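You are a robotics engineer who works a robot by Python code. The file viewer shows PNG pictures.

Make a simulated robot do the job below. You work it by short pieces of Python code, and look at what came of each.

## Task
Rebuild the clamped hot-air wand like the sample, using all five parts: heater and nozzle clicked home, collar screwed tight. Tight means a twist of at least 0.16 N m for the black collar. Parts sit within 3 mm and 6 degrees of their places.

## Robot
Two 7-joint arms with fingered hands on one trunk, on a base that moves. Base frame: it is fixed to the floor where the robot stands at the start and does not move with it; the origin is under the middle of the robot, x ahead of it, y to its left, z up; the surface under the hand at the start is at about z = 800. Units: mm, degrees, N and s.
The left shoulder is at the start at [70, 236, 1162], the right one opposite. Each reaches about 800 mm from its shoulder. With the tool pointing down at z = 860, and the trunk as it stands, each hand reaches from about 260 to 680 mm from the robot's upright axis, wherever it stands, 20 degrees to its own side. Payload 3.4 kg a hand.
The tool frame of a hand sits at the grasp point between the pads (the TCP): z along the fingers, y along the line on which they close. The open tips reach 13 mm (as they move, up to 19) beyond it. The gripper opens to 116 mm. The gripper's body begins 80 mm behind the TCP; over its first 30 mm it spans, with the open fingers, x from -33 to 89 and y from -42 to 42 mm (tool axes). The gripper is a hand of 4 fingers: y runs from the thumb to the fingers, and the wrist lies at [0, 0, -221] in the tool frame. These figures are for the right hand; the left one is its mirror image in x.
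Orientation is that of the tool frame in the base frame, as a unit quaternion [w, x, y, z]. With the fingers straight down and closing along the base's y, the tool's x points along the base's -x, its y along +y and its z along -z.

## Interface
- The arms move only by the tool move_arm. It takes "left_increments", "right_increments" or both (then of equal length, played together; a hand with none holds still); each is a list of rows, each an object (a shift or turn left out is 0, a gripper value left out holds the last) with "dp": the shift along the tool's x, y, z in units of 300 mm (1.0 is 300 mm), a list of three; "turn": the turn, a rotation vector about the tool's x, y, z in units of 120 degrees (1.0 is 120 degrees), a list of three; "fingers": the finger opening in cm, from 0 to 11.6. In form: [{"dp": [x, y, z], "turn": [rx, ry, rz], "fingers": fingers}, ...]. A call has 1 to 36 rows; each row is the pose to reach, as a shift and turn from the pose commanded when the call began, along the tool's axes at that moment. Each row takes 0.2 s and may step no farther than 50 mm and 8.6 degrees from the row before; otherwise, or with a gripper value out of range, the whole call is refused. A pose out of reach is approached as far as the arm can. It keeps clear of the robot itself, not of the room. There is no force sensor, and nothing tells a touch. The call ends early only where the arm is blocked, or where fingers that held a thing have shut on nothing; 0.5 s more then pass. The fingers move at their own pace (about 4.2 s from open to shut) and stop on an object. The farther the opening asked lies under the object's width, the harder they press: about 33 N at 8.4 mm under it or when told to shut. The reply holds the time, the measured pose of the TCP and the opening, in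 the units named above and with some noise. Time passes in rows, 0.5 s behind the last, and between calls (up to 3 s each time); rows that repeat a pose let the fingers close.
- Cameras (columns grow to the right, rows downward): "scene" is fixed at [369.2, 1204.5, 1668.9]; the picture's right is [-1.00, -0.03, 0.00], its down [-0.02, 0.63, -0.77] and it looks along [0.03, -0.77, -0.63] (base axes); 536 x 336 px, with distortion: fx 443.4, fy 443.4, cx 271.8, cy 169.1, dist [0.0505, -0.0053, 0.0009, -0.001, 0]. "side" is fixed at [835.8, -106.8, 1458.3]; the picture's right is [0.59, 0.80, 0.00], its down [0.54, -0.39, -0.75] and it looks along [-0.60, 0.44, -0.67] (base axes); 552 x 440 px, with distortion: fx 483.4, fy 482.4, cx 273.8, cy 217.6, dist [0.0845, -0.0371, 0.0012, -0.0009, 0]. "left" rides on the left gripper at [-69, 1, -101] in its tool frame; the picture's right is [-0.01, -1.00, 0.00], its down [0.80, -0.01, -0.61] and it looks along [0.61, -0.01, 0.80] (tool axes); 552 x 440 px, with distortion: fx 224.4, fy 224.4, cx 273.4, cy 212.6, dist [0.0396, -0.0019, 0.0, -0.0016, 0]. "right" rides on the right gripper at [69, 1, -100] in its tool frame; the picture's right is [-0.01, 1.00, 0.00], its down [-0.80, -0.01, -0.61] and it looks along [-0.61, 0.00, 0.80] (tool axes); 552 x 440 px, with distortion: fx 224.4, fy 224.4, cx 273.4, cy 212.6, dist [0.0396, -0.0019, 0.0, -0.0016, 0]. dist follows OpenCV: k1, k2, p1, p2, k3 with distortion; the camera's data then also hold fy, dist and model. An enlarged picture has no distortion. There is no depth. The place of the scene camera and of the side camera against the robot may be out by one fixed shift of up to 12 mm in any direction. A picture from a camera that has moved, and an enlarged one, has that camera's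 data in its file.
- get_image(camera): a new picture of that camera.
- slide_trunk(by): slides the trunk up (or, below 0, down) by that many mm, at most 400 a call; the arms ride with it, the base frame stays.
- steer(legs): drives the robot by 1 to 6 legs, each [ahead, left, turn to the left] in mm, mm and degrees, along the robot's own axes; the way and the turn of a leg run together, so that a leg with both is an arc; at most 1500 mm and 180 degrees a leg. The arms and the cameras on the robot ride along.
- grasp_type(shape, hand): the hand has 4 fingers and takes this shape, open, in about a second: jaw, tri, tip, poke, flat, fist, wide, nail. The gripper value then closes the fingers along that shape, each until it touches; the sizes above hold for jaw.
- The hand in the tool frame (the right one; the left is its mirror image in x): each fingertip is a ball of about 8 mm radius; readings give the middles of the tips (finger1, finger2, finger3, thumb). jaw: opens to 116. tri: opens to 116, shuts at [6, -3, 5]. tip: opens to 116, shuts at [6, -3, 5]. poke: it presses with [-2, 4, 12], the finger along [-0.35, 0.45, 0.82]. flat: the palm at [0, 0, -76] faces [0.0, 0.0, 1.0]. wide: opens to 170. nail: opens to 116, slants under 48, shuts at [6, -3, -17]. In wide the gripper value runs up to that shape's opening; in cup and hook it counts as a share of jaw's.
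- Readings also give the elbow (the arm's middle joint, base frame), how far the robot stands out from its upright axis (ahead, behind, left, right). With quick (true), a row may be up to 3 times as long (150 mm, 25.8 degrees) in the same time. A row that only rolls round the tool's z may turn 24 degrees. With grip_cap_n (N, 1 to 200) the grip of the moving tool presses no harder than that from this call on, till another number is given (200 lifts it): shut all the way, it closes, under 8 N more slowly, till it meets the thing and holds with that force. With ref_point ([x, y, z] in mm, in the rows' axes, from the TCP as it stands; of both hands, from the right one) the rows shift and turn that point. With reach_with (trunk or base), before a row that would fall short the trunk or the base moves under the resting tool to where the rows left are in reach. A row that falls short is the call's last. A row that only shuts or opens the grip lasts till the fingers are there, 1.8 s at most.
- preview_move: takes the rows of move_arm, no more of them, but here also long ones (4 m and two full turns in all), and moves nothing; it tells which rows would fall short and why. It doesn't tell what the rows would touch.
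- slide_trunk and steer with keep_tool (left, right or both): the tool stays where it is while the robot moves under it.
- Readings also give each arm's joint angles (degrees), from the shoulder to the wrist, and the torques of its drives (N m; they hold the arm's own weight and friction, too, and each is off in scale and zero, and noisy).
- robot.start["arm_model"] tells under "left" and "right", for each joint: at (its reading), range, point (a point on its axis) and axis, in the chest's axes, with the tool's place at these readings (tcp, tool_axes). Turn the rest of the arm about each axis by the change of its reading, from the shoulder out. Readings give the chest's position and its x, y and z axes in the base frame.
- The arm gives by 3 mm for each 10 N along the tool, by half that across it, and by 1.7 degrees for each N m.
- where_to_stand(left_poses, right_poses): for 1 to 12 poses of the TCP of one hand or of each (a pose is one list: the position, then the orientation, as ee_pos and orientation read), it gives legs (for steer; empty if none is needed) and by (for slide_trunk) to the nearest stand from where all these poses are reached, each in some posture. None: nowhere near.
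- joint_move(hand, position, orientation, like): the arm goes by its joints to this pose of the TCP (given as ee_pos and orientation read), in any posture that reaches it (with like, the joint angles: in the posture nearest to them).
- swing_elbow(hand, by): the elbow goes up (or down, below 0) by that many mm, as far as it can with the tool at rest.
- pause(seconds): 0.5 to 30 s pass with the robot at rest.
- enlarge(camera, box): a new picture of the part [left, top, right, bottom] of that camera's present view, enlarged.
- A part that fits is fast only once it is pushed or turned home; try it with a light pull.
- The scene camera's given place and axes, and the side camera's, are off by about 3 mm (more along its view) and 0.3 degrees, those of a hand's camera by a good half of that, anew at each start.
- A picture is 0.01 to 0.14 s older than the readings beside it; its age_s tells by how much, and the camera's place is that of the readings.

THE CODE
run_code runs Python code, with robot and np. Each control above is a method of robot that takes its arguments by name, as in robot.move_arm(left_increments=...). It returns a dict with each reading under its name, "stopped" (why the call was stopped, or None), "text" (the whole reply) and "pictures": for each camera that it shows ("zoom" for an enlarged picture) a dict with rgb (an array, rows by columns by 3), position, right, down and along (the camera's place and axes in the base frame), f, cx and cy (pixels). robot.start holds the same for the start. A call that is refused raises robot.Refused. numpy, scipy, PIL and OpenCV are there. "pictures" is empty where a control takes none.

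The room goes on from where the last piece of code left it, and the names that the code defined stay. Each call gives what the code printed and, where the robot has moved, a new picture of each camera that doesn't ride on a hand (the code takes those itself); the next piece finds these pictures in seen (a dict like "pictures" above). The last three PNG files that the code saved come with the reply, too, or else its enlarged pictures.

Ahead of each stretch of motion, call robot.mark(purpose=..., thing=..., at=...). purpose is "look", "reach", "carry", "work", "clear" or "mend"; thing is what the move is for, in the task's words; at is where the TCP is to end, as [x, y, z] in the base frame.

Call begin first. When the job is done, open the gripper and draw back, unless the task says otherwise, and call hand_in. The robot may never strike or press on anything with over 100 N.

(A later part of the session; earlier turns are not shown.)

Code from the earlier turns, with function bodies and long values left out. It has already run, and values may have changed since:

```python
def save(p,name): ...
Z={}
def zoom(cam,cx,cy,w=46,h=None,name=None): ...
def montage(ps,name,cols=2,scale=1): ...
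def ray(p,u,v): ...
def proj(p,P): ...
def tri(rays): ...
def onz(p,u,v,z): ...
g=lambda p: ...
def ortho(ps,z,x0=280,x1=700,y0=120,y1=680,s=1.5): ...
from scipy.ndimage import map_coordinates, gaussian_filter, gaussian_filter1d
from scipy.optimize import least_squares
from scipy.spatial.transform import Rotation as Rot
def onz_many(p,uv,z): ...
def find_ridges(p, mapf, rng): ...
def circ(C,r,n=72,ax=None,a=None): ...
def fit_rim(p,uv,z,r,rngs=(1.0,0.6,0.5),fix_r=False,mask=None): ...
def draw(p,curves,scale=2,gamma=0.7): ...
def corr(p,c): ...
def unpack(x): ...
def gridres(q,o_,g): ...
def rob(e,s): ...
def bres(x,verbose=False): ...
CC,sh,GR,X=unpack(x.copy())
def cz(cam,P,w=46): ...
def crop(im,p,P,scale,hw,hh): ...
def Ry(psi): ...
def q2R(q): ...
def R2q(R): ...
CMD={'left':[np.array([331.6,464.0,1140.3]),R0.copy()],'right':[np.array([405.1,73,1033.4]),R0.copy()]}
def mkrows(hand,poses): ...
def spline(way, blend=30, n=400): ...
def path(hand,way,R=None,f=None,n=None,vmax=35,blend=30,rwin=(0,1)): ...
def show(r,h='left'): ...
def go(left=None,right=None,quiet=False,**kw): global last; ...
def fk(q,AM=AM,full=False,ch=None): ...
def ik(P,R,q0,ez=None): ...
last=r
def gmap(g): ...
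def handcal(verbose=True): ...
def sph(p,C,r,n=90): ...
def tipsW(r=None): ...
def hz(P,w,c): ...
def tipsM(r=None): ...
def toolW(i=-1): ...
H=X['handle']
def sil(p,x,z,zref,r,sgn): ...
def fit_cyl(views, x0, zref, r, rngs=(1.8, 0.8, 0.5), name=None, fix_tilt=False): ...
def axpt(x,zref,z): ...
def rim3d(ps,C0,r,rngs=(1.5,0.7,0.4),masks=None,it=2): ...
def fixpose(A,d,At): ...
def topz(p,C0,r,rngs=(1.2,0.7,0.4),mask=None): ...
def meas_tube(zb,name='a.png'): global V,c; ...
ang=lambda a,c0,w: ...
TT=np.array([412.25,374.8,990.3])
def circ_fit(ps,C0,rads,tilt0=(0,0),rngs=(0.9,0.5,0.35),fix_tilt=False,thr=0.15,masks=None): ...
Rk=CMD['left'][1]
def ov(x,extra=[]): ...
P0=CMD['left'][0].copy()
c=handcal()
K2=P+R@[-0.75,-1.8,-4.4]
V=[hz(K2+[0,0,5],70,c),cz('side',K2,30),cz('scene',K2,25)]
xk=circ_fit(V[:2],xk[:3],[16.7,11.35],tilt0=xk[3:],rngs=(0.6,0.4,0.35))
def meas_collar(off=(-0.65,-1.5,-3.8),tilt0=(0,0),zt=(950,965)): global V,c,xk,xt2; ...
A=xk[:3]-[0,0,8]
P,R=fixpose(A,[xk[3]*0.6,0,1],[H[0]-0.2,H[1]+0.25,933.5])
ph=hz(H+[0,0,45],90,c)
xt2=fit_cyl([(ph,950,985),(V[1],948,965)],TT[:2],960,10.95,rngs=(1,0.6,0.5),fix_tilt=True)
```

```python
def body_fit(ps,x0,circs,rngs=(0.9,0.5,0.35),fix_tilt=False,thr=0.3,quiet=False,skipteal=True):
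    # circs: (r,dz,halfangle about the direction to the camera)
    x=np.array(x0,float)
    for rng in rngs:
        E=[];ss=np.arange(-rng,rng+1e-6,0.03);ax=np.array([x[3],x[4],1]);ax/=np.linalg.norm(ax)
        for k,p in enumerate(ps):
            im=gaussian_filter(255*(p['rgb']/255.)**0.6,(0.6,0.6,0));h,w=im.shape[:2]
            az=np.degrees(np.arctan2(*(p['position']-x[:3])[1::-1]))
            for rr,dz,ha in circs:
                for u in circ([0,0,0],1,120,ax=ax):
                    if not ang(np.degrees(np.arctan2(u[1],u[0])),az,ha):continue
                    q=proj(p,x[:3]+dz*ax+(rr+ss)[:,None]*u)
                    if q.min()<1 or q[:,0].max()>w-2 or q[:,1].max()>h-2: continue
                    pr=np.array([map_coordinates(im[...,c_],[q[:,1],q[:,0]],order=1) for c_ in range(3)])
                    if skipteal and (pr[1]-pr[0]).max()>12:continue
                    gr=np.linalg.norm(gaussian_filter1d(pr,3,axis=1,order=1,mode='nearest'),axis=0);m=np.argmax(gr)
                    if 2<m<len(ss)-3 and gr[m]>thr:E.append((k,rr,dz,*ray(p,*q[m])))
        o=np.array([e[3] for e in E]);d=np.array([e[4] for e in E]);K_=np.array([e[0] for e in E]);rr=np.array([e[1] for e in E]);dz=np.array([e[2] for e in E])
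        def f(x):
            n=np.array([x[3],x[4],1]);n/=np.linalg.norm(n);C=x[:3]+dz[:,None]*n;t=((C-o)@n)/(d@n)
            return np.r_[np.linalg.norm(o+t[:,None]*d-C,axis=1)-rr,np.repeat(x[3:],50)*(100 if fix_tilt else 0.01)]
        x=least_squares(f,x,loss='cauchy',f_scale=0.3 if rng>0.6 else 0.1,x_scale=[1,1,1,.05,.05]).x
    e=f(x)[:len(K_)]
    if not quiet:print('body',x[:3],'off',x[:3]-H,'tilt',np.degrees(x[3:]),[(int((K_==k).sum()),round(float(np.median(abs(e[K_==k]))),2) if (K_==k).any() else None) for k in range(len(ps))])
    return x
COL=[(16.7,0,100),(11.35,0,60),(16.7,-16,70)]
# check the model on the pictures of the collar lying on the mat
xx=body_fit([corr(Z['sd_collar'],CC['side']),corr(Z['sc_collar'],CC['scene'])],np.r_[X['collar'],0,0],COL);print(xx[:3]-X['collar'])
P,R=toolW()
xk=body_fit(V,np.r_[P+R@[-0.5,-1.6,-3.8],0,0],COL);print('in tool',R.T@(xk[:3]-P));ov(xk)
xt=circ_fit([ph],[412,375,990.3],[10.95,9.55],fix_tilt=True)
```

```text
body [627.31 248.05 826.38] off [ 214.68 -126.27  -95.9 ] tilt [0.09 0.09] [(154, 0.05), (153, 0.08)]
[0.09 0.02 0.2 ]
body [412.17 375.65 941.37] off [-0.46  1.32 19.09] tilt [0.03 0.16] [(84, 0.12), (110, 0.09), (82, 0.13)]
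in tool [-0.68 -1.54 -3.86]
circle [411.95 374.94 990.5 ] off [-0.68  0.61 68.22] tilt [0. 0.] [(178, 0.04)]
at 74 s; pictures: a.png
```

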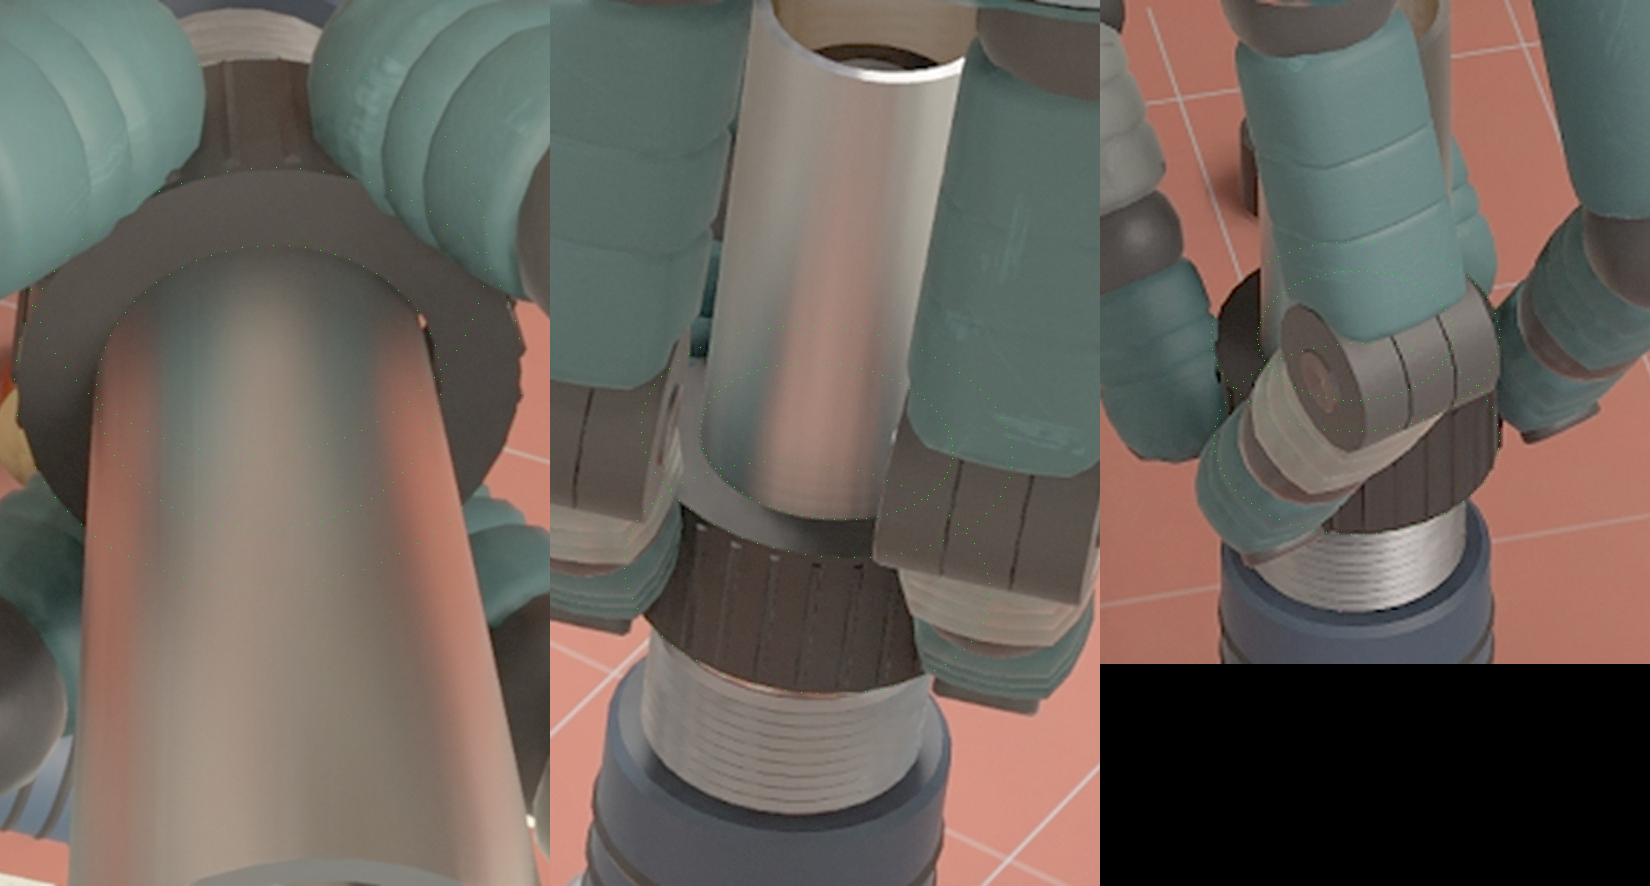

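```python
OFF=np.array([-0.68,-1.54,-3.86])
def meas_collar(name='a.png'):
    global c,V,xk,xt,OFF
    c=handcal(False);P,R=toolW();print('tool',P,'tool-cmd',P-CMD['left'][0],'rot',np.degrees(Rot.from_matrix(R@CMD['left'][1].T).as_rotvec()));K2=P+R@OFF
    V=[hz(K2+[0,0,5],70,c),cz('side',K2,30),cz('scene',K2,25)]
    xk=body_fit(V,np.r_[K2,0,0],COL,rngs=(1.8,0.9,0.5,0.35));OFF=R.T@(xk[:3]-P);print('in tool',OFF);ov(xk)
    xt=circ_fit([hz(TT,70,c)],[H[0],H[1],990.3],[10.95,9.55],fix_tilt=True,rngs=(0.7,0.5,0.35))
P0=CMD['left'][0].copy();Rk=CMD['left'][1]
r=go([(P0+[0.45,-1.1,-dz],Rk,None) for dz in (0.2,0.8,1.8,3,4.3,5.5)])
meas_collar()
```

```text
t 76.2 stopped None | pos [413.1, 372.1, 930.8] cmd [414.07 372.77 930.83] d [-0.97 -0.67 -0.03] drot [-0.14  0.37  0.18]
  open 10.6 tri tips [[-19.3, 11.2, 3.6], [19.7, 8.8, 4.5], [19.7, -11.2, 2.8], [-19.4, -11.6, 3.4]]
  q [66.3, 79.2, -65.8, 111.4, -93.6, 94.7, 156.4] tau [7.52, 3.55, 5.91, 0.16, 0.07, -0.01, 0.02] chest [2.4, 2.3, 1164.4] base [1.1, 1.8, -0.1]
tool [413.62 372.62 931.78] tool-cmd [-0.45 -0.15  0.96] rot [-0.42  0.27  0.18]
body [412.33 373.46 935.69] off [-0.29 -0.87 13.41] tilt [1.35 0.17] [(83, 0.05), (108, 0.07), (82, 0.13)]
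in tool [-0.66 -1.55 -3.84]
circle [411.95 373.9  990.51] off [-0.67 -0.42 68.23] tilt [0. 0.] [(179, 0.04)]
at 76 s; pictures: scene, side, a.png
```

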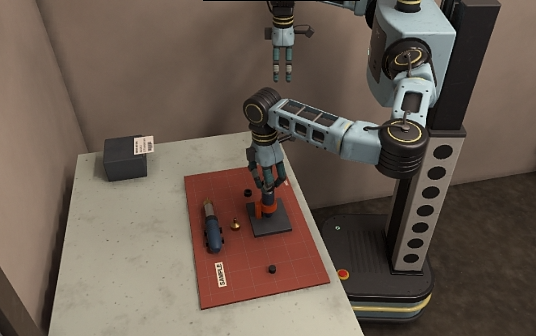

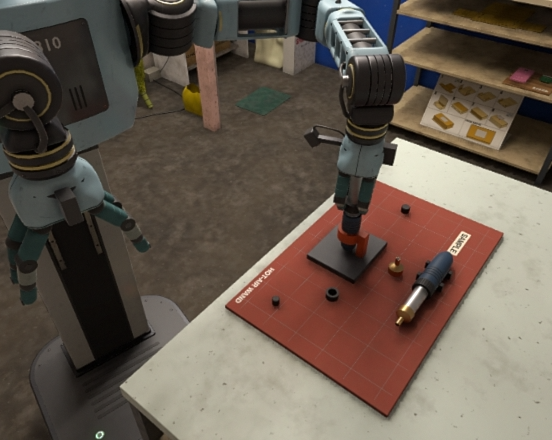

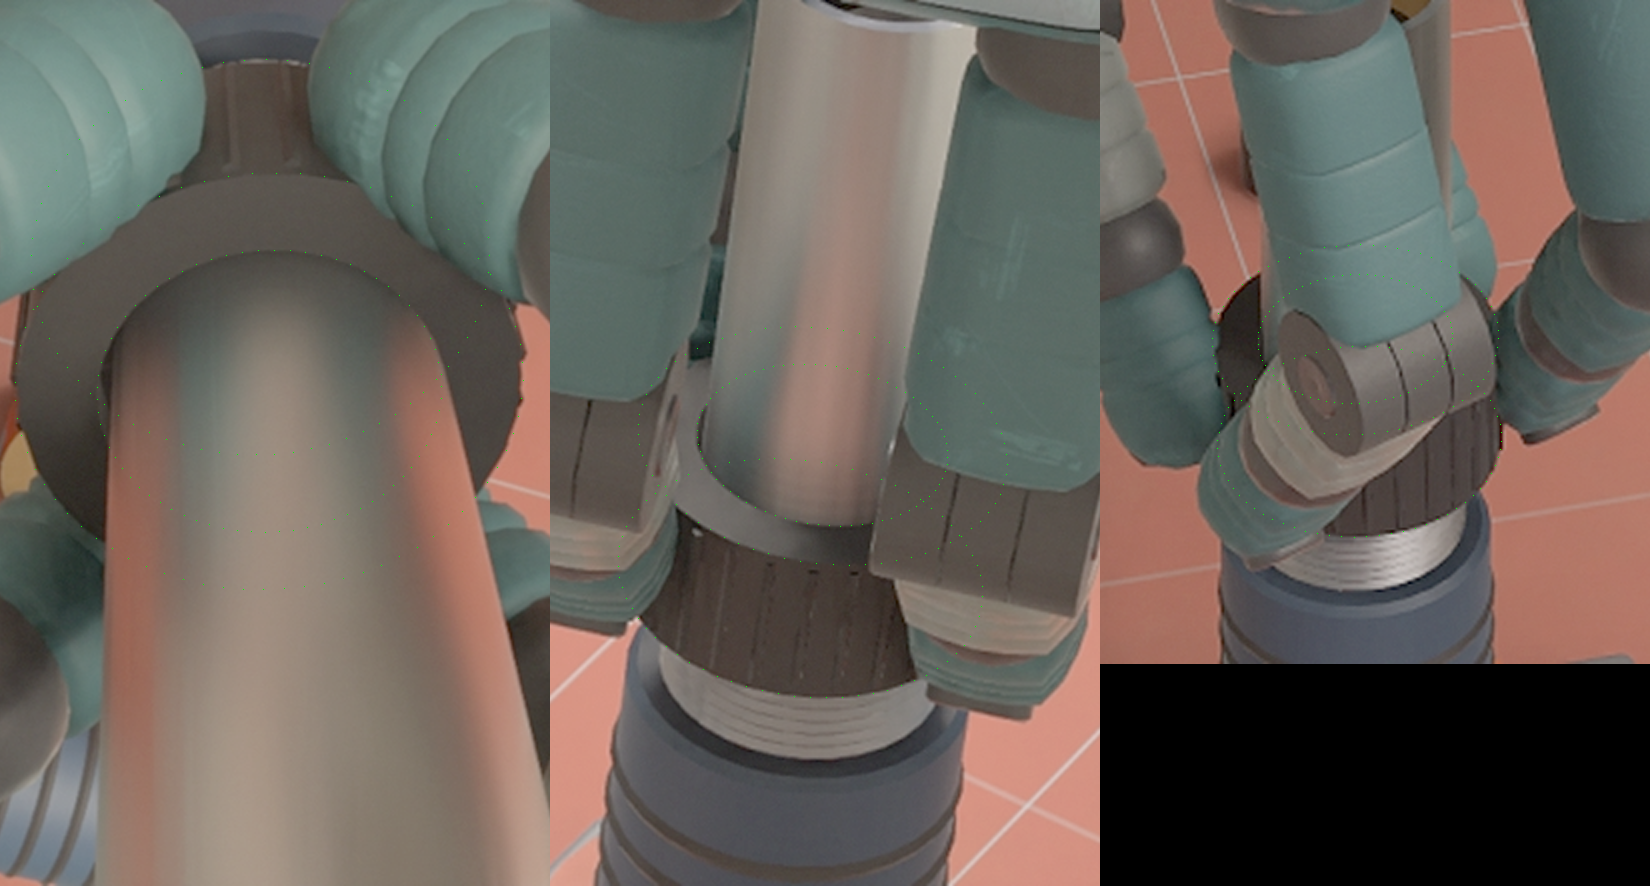

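```python
A=xk[:3]-[0,0,8]
P,R=fixpose(A,[np.radians(0.7),0,1],A+[0.35,0.55,-5.5])
r=go(path('left',[P],R=R,n=5))
meas_collar()
```

```text
t 77.9 stopped None | pos [413.8, 373.0, 928.2] cmd [414.38 373.32 925.35] d [-0.58 -0.32  2.85] drot [-0.3   0.06  0.17]
  open 10.7 tri tips [[-19.3, 11.2, 3.6], [18.7, 8.3, 4.2], [19.7, -11.2, 2.8], [-19.4, -11.6, 3.4]]
  q [65.7, 79.8, -65.9, 111.9, -94.1, 93.2, 156.2] tau [6.08, 2.58, 4.68, 0.1, 0.07, -0.26, 0.02] chest [2.6, 1.5, 1162.7] base [1.1, 1.8, -0.1]
tool [414.09 373.47 928.53] tool-cmd [-0.29  0.15  3.18] rot [-0.49  0.04  0.18]
body [412.69 374.47 932.95] off [ 0.06  0.14 10.67] tilt [ 0.45 -0.27] [(83, 0.13), (107, 0.08), (82, 0.12)]
in tool [-0.63 -1.72 -4.37]
circle [411.96 373.92 990.47] off [-0.67 -0.4  68.2 ] tilt [0. 0.] [(180, 0.04)]
at 78 s; pictures: scene, side, a.png
```

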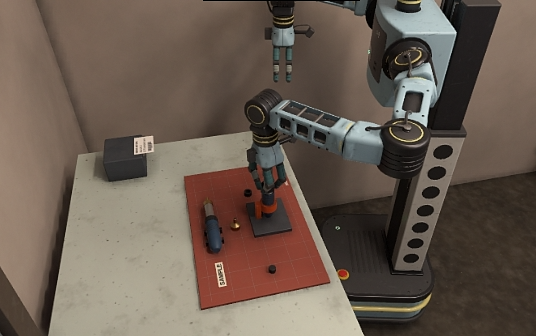

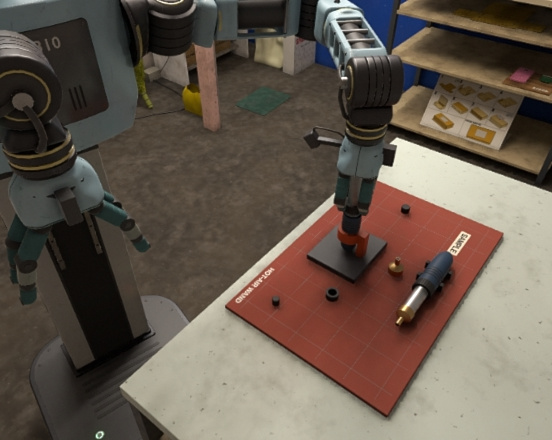

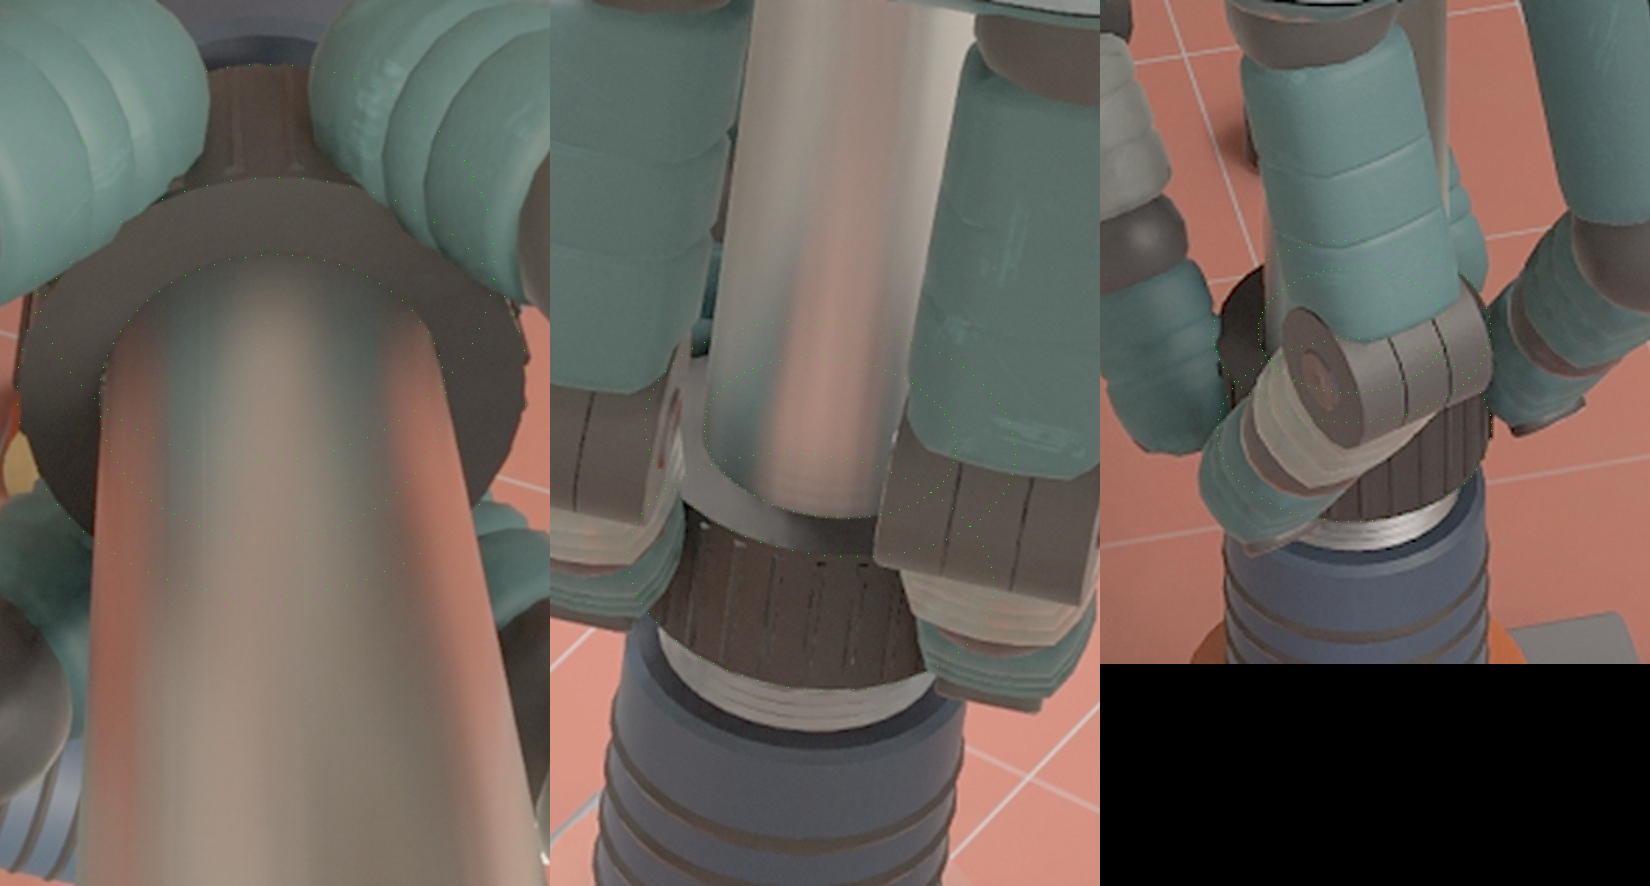

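```python
robot.mark(purpose='work',thing='black collar',at=[412.7,374.3,922])
P0,Rk=CMD['left'][0].copy(),CMD['left'][1].copy()
tl=Rot.from_matrix(Rk@Ry(215).T).as_rotvec();print(np.degrees(tl))
ecc=np.array([-0.6,-1.55,0]);AX=np.array([412.8,374.3,0])
def spose(psi,z,tf=0):
    R=Rot.from_rotvec(tl*tf).as_matrix()@Ry(psi);P=AX-Ry(psi)@ecc;P[2]=z;return (P,R,None)
print(spose(215,925.35,1)[0],P0)
ds=np.cumsum([3,6]+[8.2]*12+[5,2.6])
L=[spose(215-d,925.6-d/360*1.5,max(0,1-d/100)) for d in ds]
r=go(L,grip_cap_n=9);psi=215-ds[-1];print(psi)
meas_collar()
```

```text
[ 1.2  1.3 -0. ]
[414.18 373.37 925.35] [414.38 373.32 925.35]
t 81.7 stopped None | pos [410.9, 373.1, 927.0] cmd [411.38 373.44 925.12] d [-0.48 -0.34  1.88] drot [ 0.18 -0.15  0.14]
  open 10.0 tri tips [[-18.8, 10.3, 2.7], [18.7, 8.3, 4.2], [19.7, -11.2, 2.8], [-18.6, -10.7, 2.8]]
  q [62.5, 81.9, -63.0, 113.7, -93.8, 91.1, 41.1] tau [5.14, 3.6, 4.28, 0.63, 0.42, 0.07, -0.05] chest [3.1, 1.6, 1162.6] base [1.1, 1.8, -0.1]
99.99999999999999
tool [411.34 373.58 928.08] tool-cmd [-0.04  0.14  2.96] rot [0.17 0.07 0.22]
body [412.54 374.33 932.41] off [-0.09  0.01 10.14] tilt [0.15 0.24] [(82, 0.11), (73, 0.08), (72, 0.06)]
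in tool [-0.54 -1.31 -4.34]
circle [412.19 374.6  990.48] off [-0.43  0.28 68.2 ] tilt [-0. -0.] [(178, 0.02)]
at 82 s; pictures: scene, side, a.png
```

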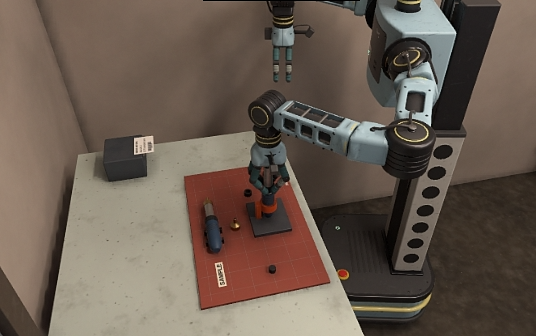

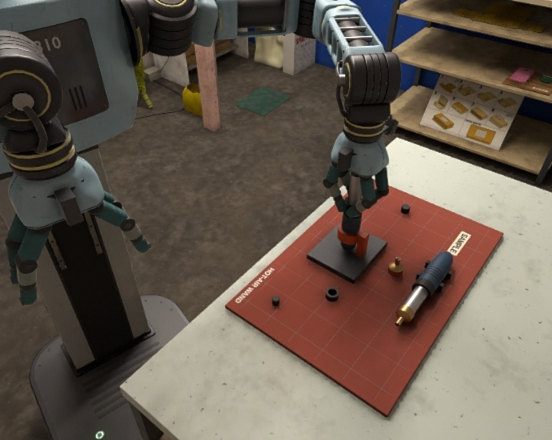

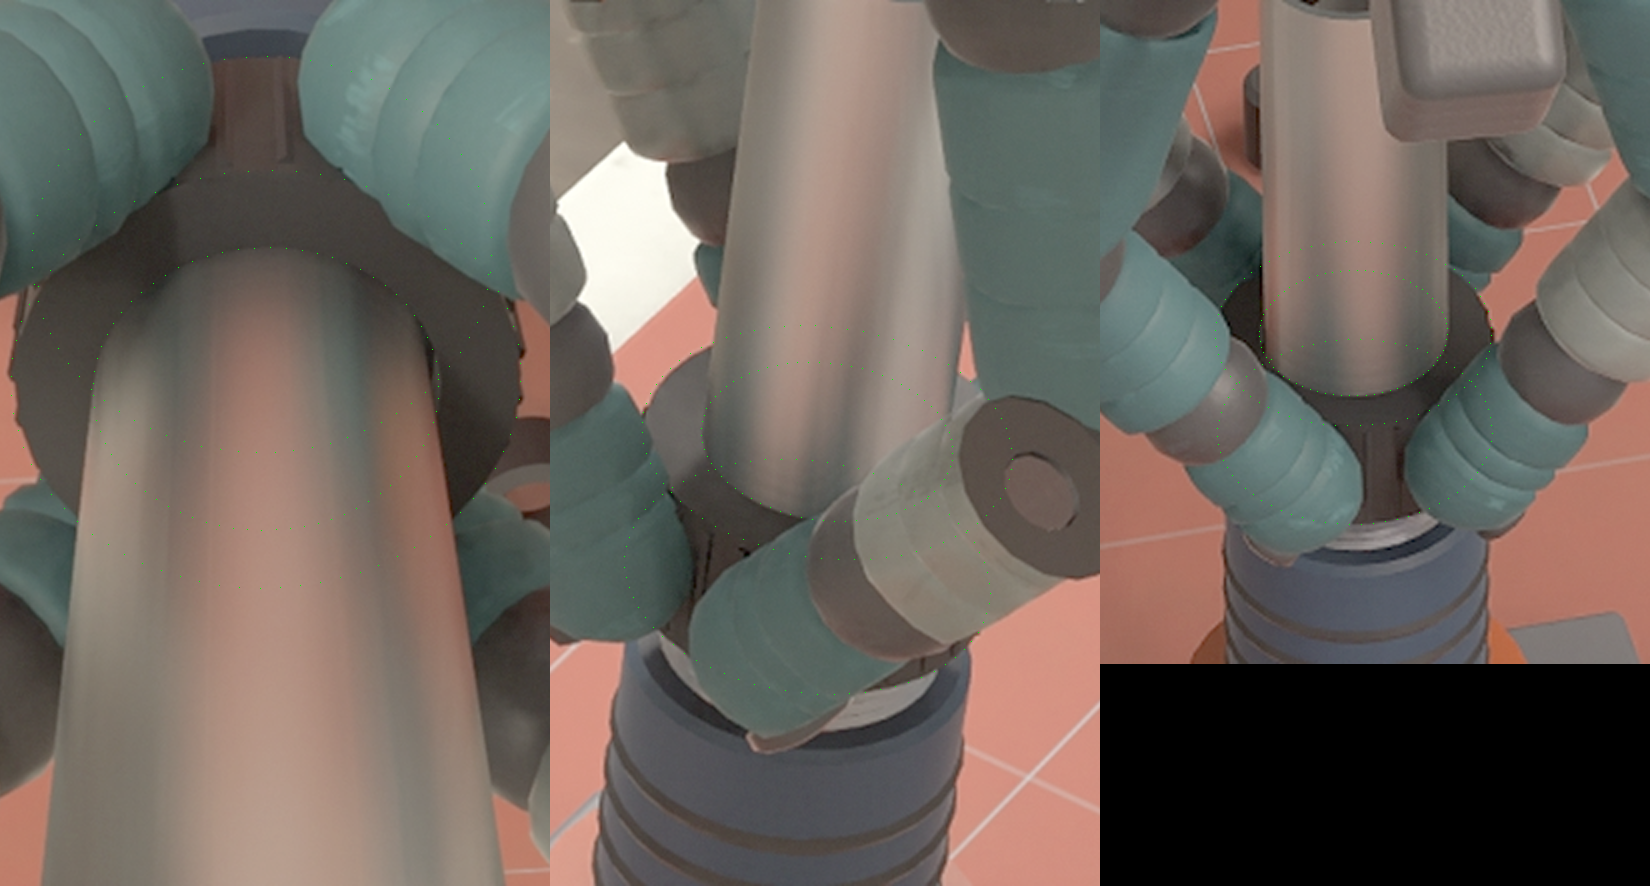

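```python
def ramp(total,vmax=22,acc=8):
    n=2
    while True:
        v=np.array([min(vmax,acc*(i+0.7),acc*(n-i-0.3)) for i in range(n)])
        if v.sum()>=total:break
        n+=1
    return np.cumsum(v)*total/v.sum()
ecc=np.array([-0.55,-1.35,0])
ds=ramp(205)
L=[spose(100-d,925.7-d/360*1.7) for d in ds]
try:
    r=go(L)
    psi=-105;meas_collar()
except robot.Refused as e: print('refused',e)
```

```text
t 84.8 stopped None | pos [413.6, 373.3, 927.0] cmd [414.25 374.48 924.73] d [-0.65 -1.18  2.27] drot [-0.09 -0.07 -0.11]
  open 10.1 tri tips [[-19.0, 11.3, 2.8], [19.1, 8.7, 4.0], [19.1, -10.1, 3.4], [-18.7, -10.1, 2.7]]
  q [63.8, 81.5, -64.3, 112.9, -93.6, 91.1, -164.7] tau [5.57, 2.86, 4.57, -0.11, 0.06, 0.05, -0.03] chest [1.4, 1.6, 1161.5] base [1.1, 1.8, -0.1]
tool [413.55 374.64 927.11] tool-cmd [-0.69  0.16  2.38] rot [-0.23 -0.21 -0.11]
body [412.59 374.42 931.57] off [-0.04  0.1   9.3 ] tilt [-0.27  0.16] [(86, 0.05), (61, 0.09), (79, 0.08)]
in tool [-0.48 -0.86 -4.46]
circle [412.19 373.78 990.49] off [-0.44 -0.54 68.21] tilt [0. 0.] [(179, 0.04)]
at 85 s; pictures: scene, side, a.png
```

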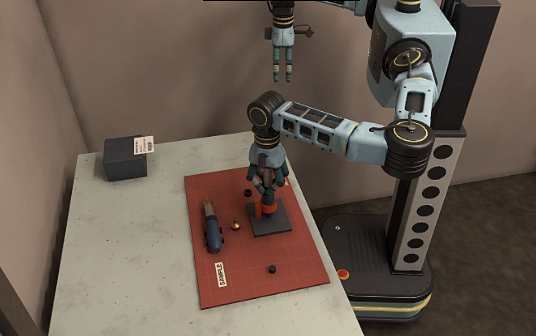

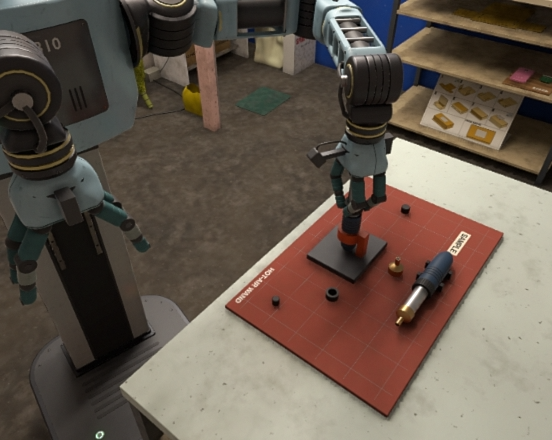

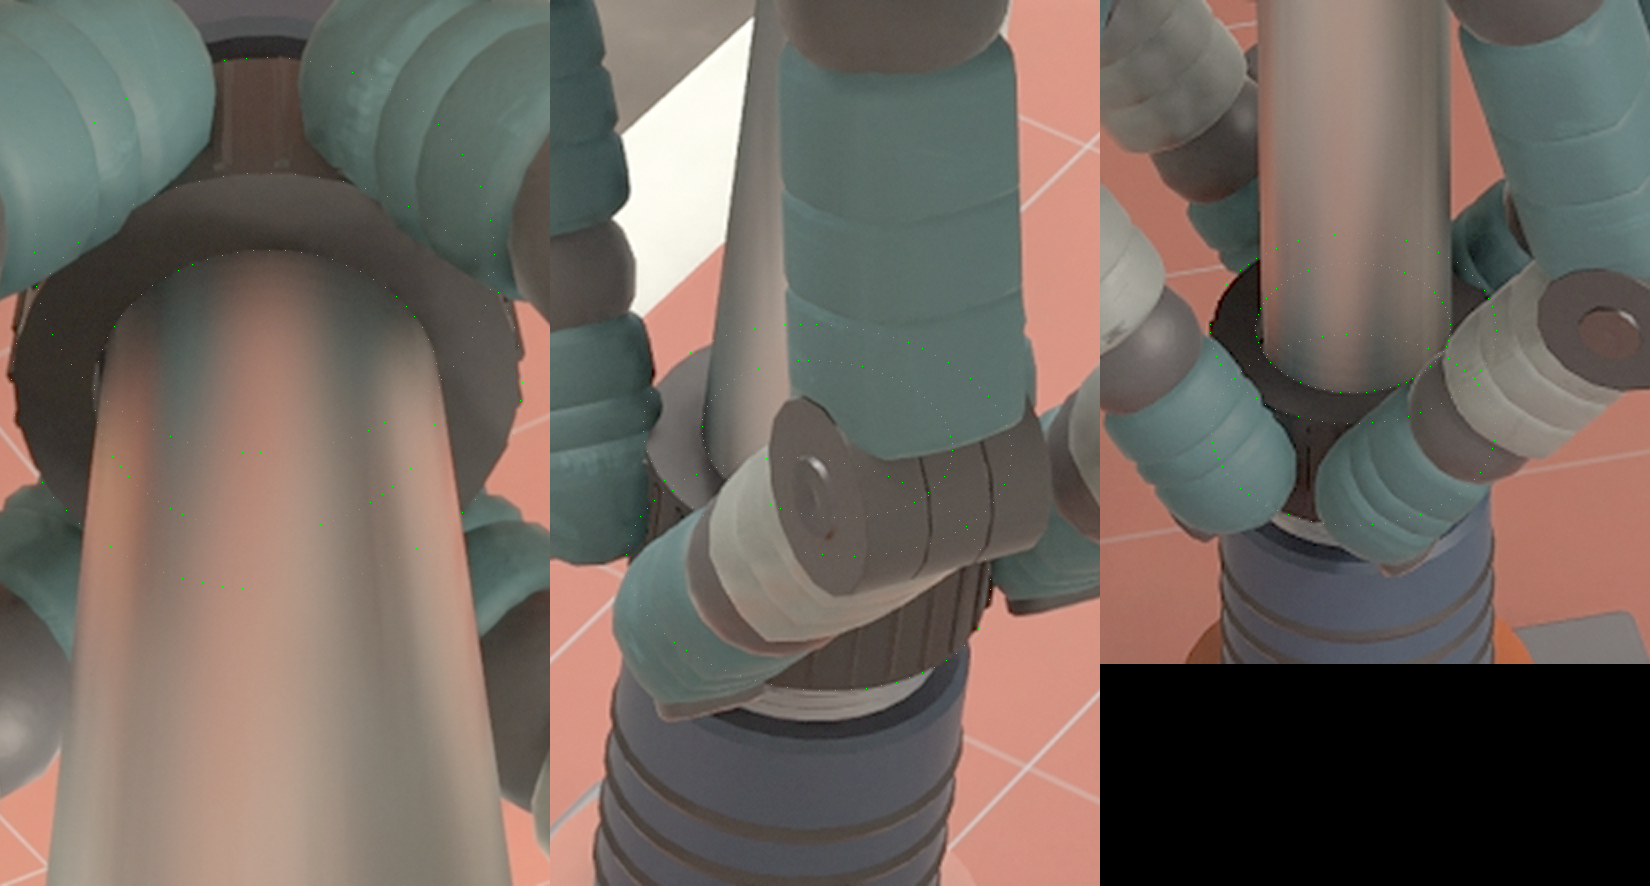

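```python
def rewind(zc,psi1=220):
    global psi,ecc
    P0=CMD['left'][0].copy();ecc=np.array([-0.5,-0.4,0])
    L=[(P0+[0,0,0.8],CMD['left'][1],30)]
    ds=ramp(psi1-psi,23,10)
    for d in ds:
        P,R,_=spose(psi+d,zc);s=min(1,d/100);L.append((P*s+(P0+[0,0,0.8])*(1-s),R,30))
    P,R,_=spose(psi1,zc)
    L+=[(P,R,30),(P-[0,0,1],R,0)]
    r=go(L,grip_cap_n=9);psi=psi1
def turn(deg,vmax=22,acc=8,**kw):
    global psi
    z=CMD['left'][0][2];ds=ramp(deg,vmax,acc)
    r=go([spose(psi-d,z-d/360*1.5) for d in ds],**kw);psi-=deg;return r
AX=np.array([412.9,374.3,0])
rewind(926.4)
meas_collar()
if last['left_opening']<14 and last['stopped'] is None:
    turn(325);meas_collar()
```

```text
t 90.4 stopped None | pos [411.7, 374.3, 926.2] cmd [413.54 374.31 925.4 ] d [-1.84 -0.01  0.8 ] drot [ 0.    0.   -0.01]
  open 14.1 tri tips [[-19.2, 15.5, 4.2], [18.7, 16.8, 3.8], [18.6, -15.1, 4.5], [-18.2, -14.2, 4.4]]
  q [62.7, 81.4, -63.1, 113.0, -93.8, 91.4, 160.5] tau [7.48, 3.88, 6.22, 0.22, -0.09, -0.35, -0.01] chest [1.5, 2.1, 1161.7] base [1.1, 1.8, -0.1]
tool [412.93 374.88 926.94] tool-cmd [-0.61  0.57  1.54] rot [-0.25  0.08 -0.02]
body [412.64 374.47 931.63] off [0.01 0.15 9.35] tilt [ 0.41 -0.32] [(117, 0.08), (109, 0.07), (94, 0.16)]
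in tool [-0.51  0.14 -4.68]
circle [412.01 374.05 990.46] off [-0.62 -0.27 68.18] tilt [0. 0.] [(178, 0.04)]
at 90 s; pictures: scene, side, a.png
```

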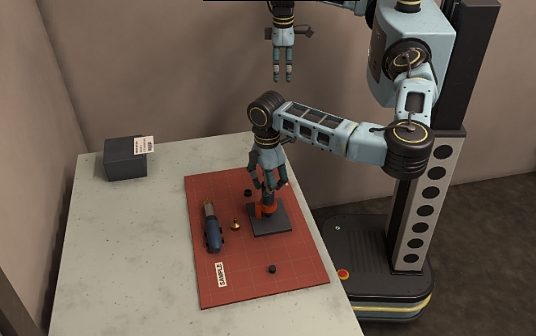

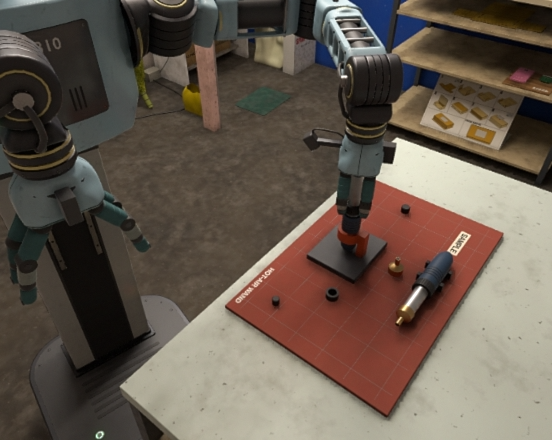

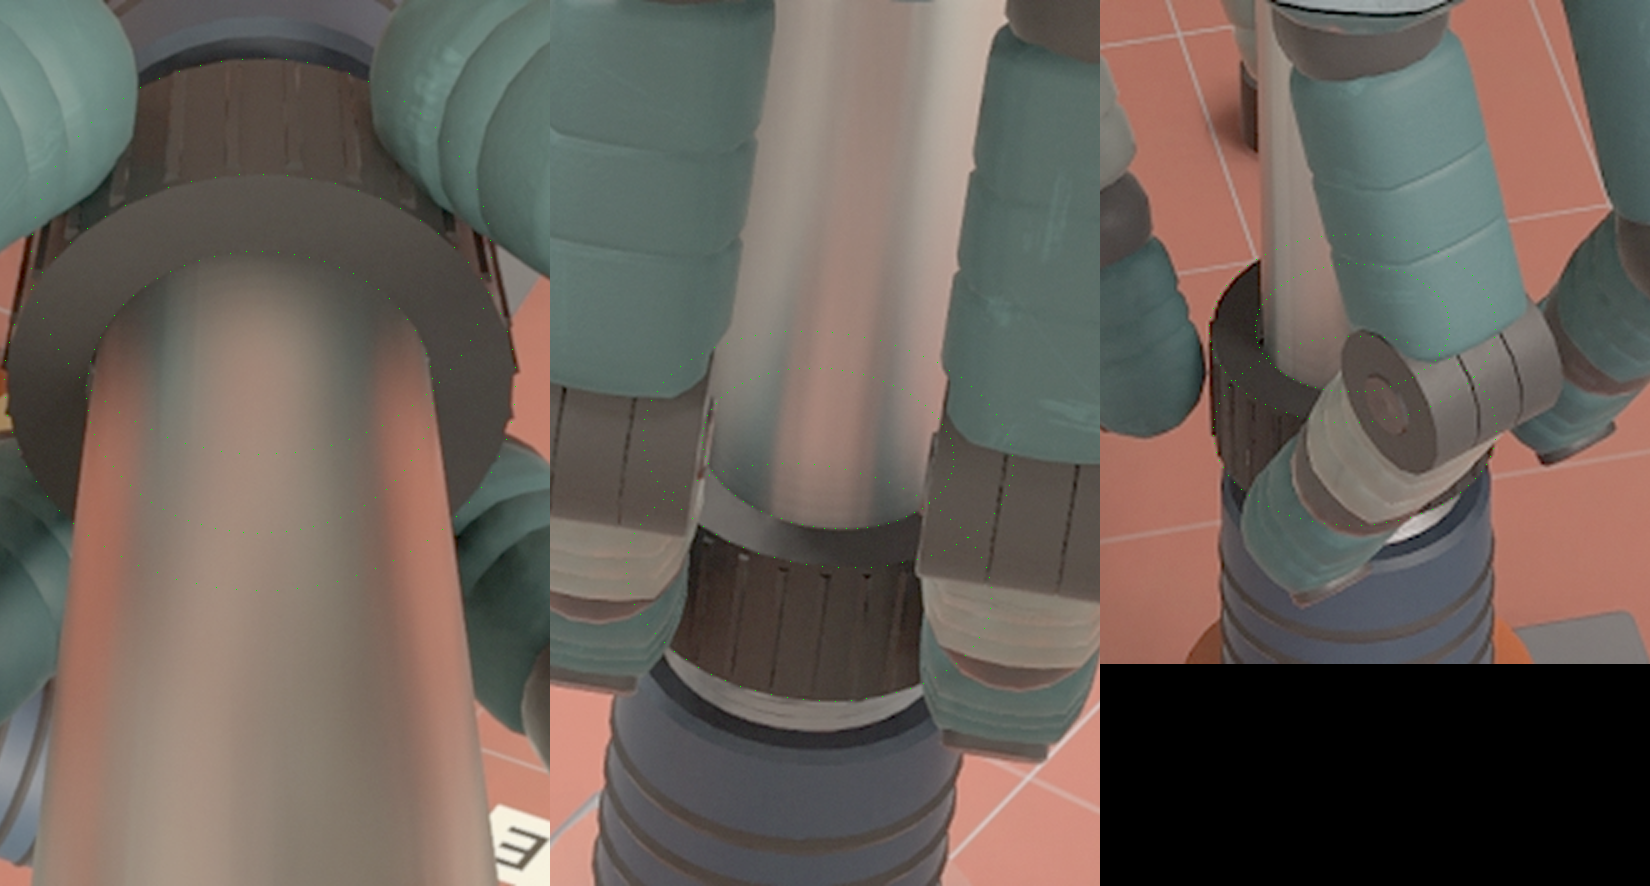

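```python
def turn(deg,vmax=22,acc=8,pre=False,**kw):
    global psi
    z=CMD['left'][0][2];ds=ramp(deg,vmax,acc)
    L=[(CMD['left'][0].copy(),CMD['left'][1],0)] if pre else []
    r=go(L+[spose(psi-d,z-d/360*1.5) for d in ds],**kw);psi-=deg;return r
turn(325,pre=True);meas_collar()
```

```text
t 94.9 stopped None | pos [413.0, 374.6, 924.7] cmd [413.42 374.68 924.05] d [-0.42 -0.08  0.65] drot [-0.23  0.11  0.05]
  open 10.2 tri tips [[-19.0, 11.7, 3.9], [19.0, 11.1, 4.3], [18.8, -11.3, 3.1], [-19.1, -12.0, 4.2]]
  q [65.7, 81.7, -66.8, 112.8, -93.4, 90.6, -164.5] tau [7.38, 3.04, 6.03, -0.16, -0.09, -0.01, 0.02] chest [1.8, 2.0, 1161.8] base [1.1, 1.8, -0.1]
tool [413.02 374.79 924.76] tool-cmd [-0.39  0.11  0.72] rot [-0.29  0.    0.11]
body [412.66 374.33 930.32] off [0.03 0.   8.05] tilt [-0.53  0.11] [(107, 0.08), (71, 0.07), (88, 0.05)]
in tool [-0.57 -0.23 -5.56]
circle [412.18 373.76 990.46] off [-0.44 -0.56 68.18] tilt [0. 0.] [(179, 0.04)]
at 95 s; pictures: scene, side, a.png
```

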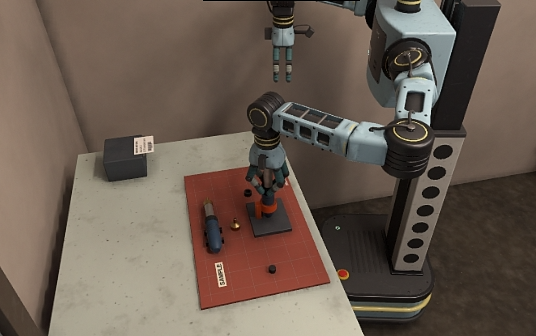

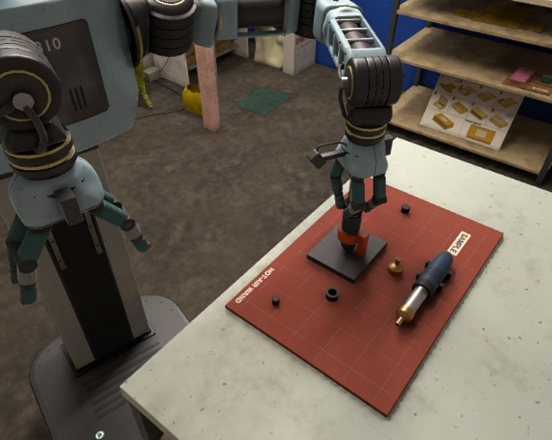

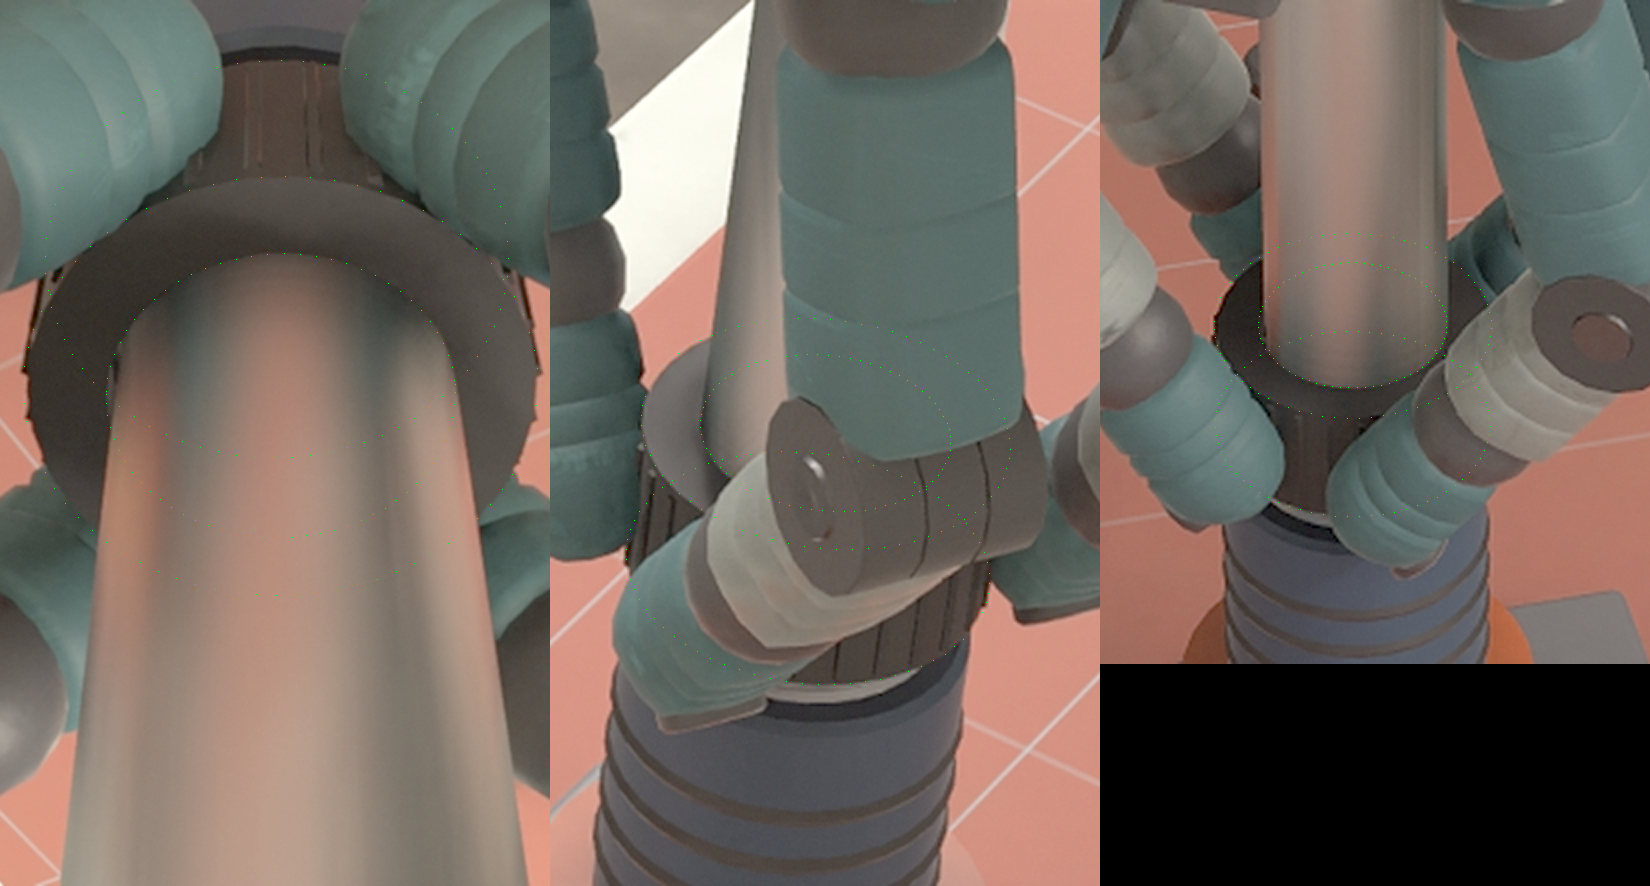

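```python
def rewind(zc,psi1=220,cap=9):
    global psi
    P0=CMD['left'][0].copy()
    L=[(P0,CMD['left'][1],30)]
    for d in ramp(psi1-psi,23,10):
        P,R,_=spose(psi+d,zc);s=min(1,d/100);L.append((P*s+P0*(1-s),R,30))
    P,R,_=spose(psi1,zc)
    L+=[(P,R,30),(P,R,0)]
    r=go(L,grip_cap_n=cap);psi=psi1
rewind(924.5)
if last['stopped'] is None and last['left_opening']<12:
    turn(325)
meas_collar()
```

```text
t 101.4 stopped None | pos [413.3, 374.3, 924.8] cmd [413.54 374.31 924.5 ] d [-0.24 -0.01  0.3 ] drot [ 0.07  0.15 -0.01]
  open 10.2 tri tips [[-19.0, 11.7, 3.9], [19.0, 11.1, 4.3], [18.8, -11.3, 3.1], [-19.1, -12.0, 4.2]]
  q [64.6, 81.5, -65.5, 113.0, -93.7, 90.8, 160.7] tau [7.33, 3.39, 6.46, 0.14, -0.19, -0.18, 0.01] chest [2.6, 1.2, 1162.0] base [1.1, 1.8, -0.1]
t 106.1 stopped None | pos [412.6, 374.6, 922.0] cmd [413.42 374.68 923.15] d [-0.82 -0.08 -1.15] drot [ 0.11  0.23 -0.02]
  open 9.4 tri tips [[-18.4, 10.3, 3.9], [18.8, 9.6, 3.3], [18.8, -11.3, 3.1], [-18.9, -10.9, 2.8]]
  q [65.8, 81.5, -67.0, 112.8, -93.7, 90.6, -164.4] tau [9.27, 3.39, 7.83, -0.17, -0.15, 0.06, 0.02] chest [2.9, 1.2, 1162.1] base [1.1, 1.8, -0.1]
tool [413.37 374.85 923.58] tool-cmd [-0.04  0.17  0.44] rot [-0.13  0.08  0.05]
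body [412.62 374.44 928.96] off [-0.01  0.12  6.69] tilt [-0.15 -0.36] [(103, 0.08), (73, 0.12), (85, 0.07)]
in tool [-0.6  -0.63 -5.38]
circle [412.26 373.87 990.46] off [-0.37 -0.45 68.19] tilt [0. 0.] [(177, 0.04)]
at 106 s; pictures: scene, side, a.png
```

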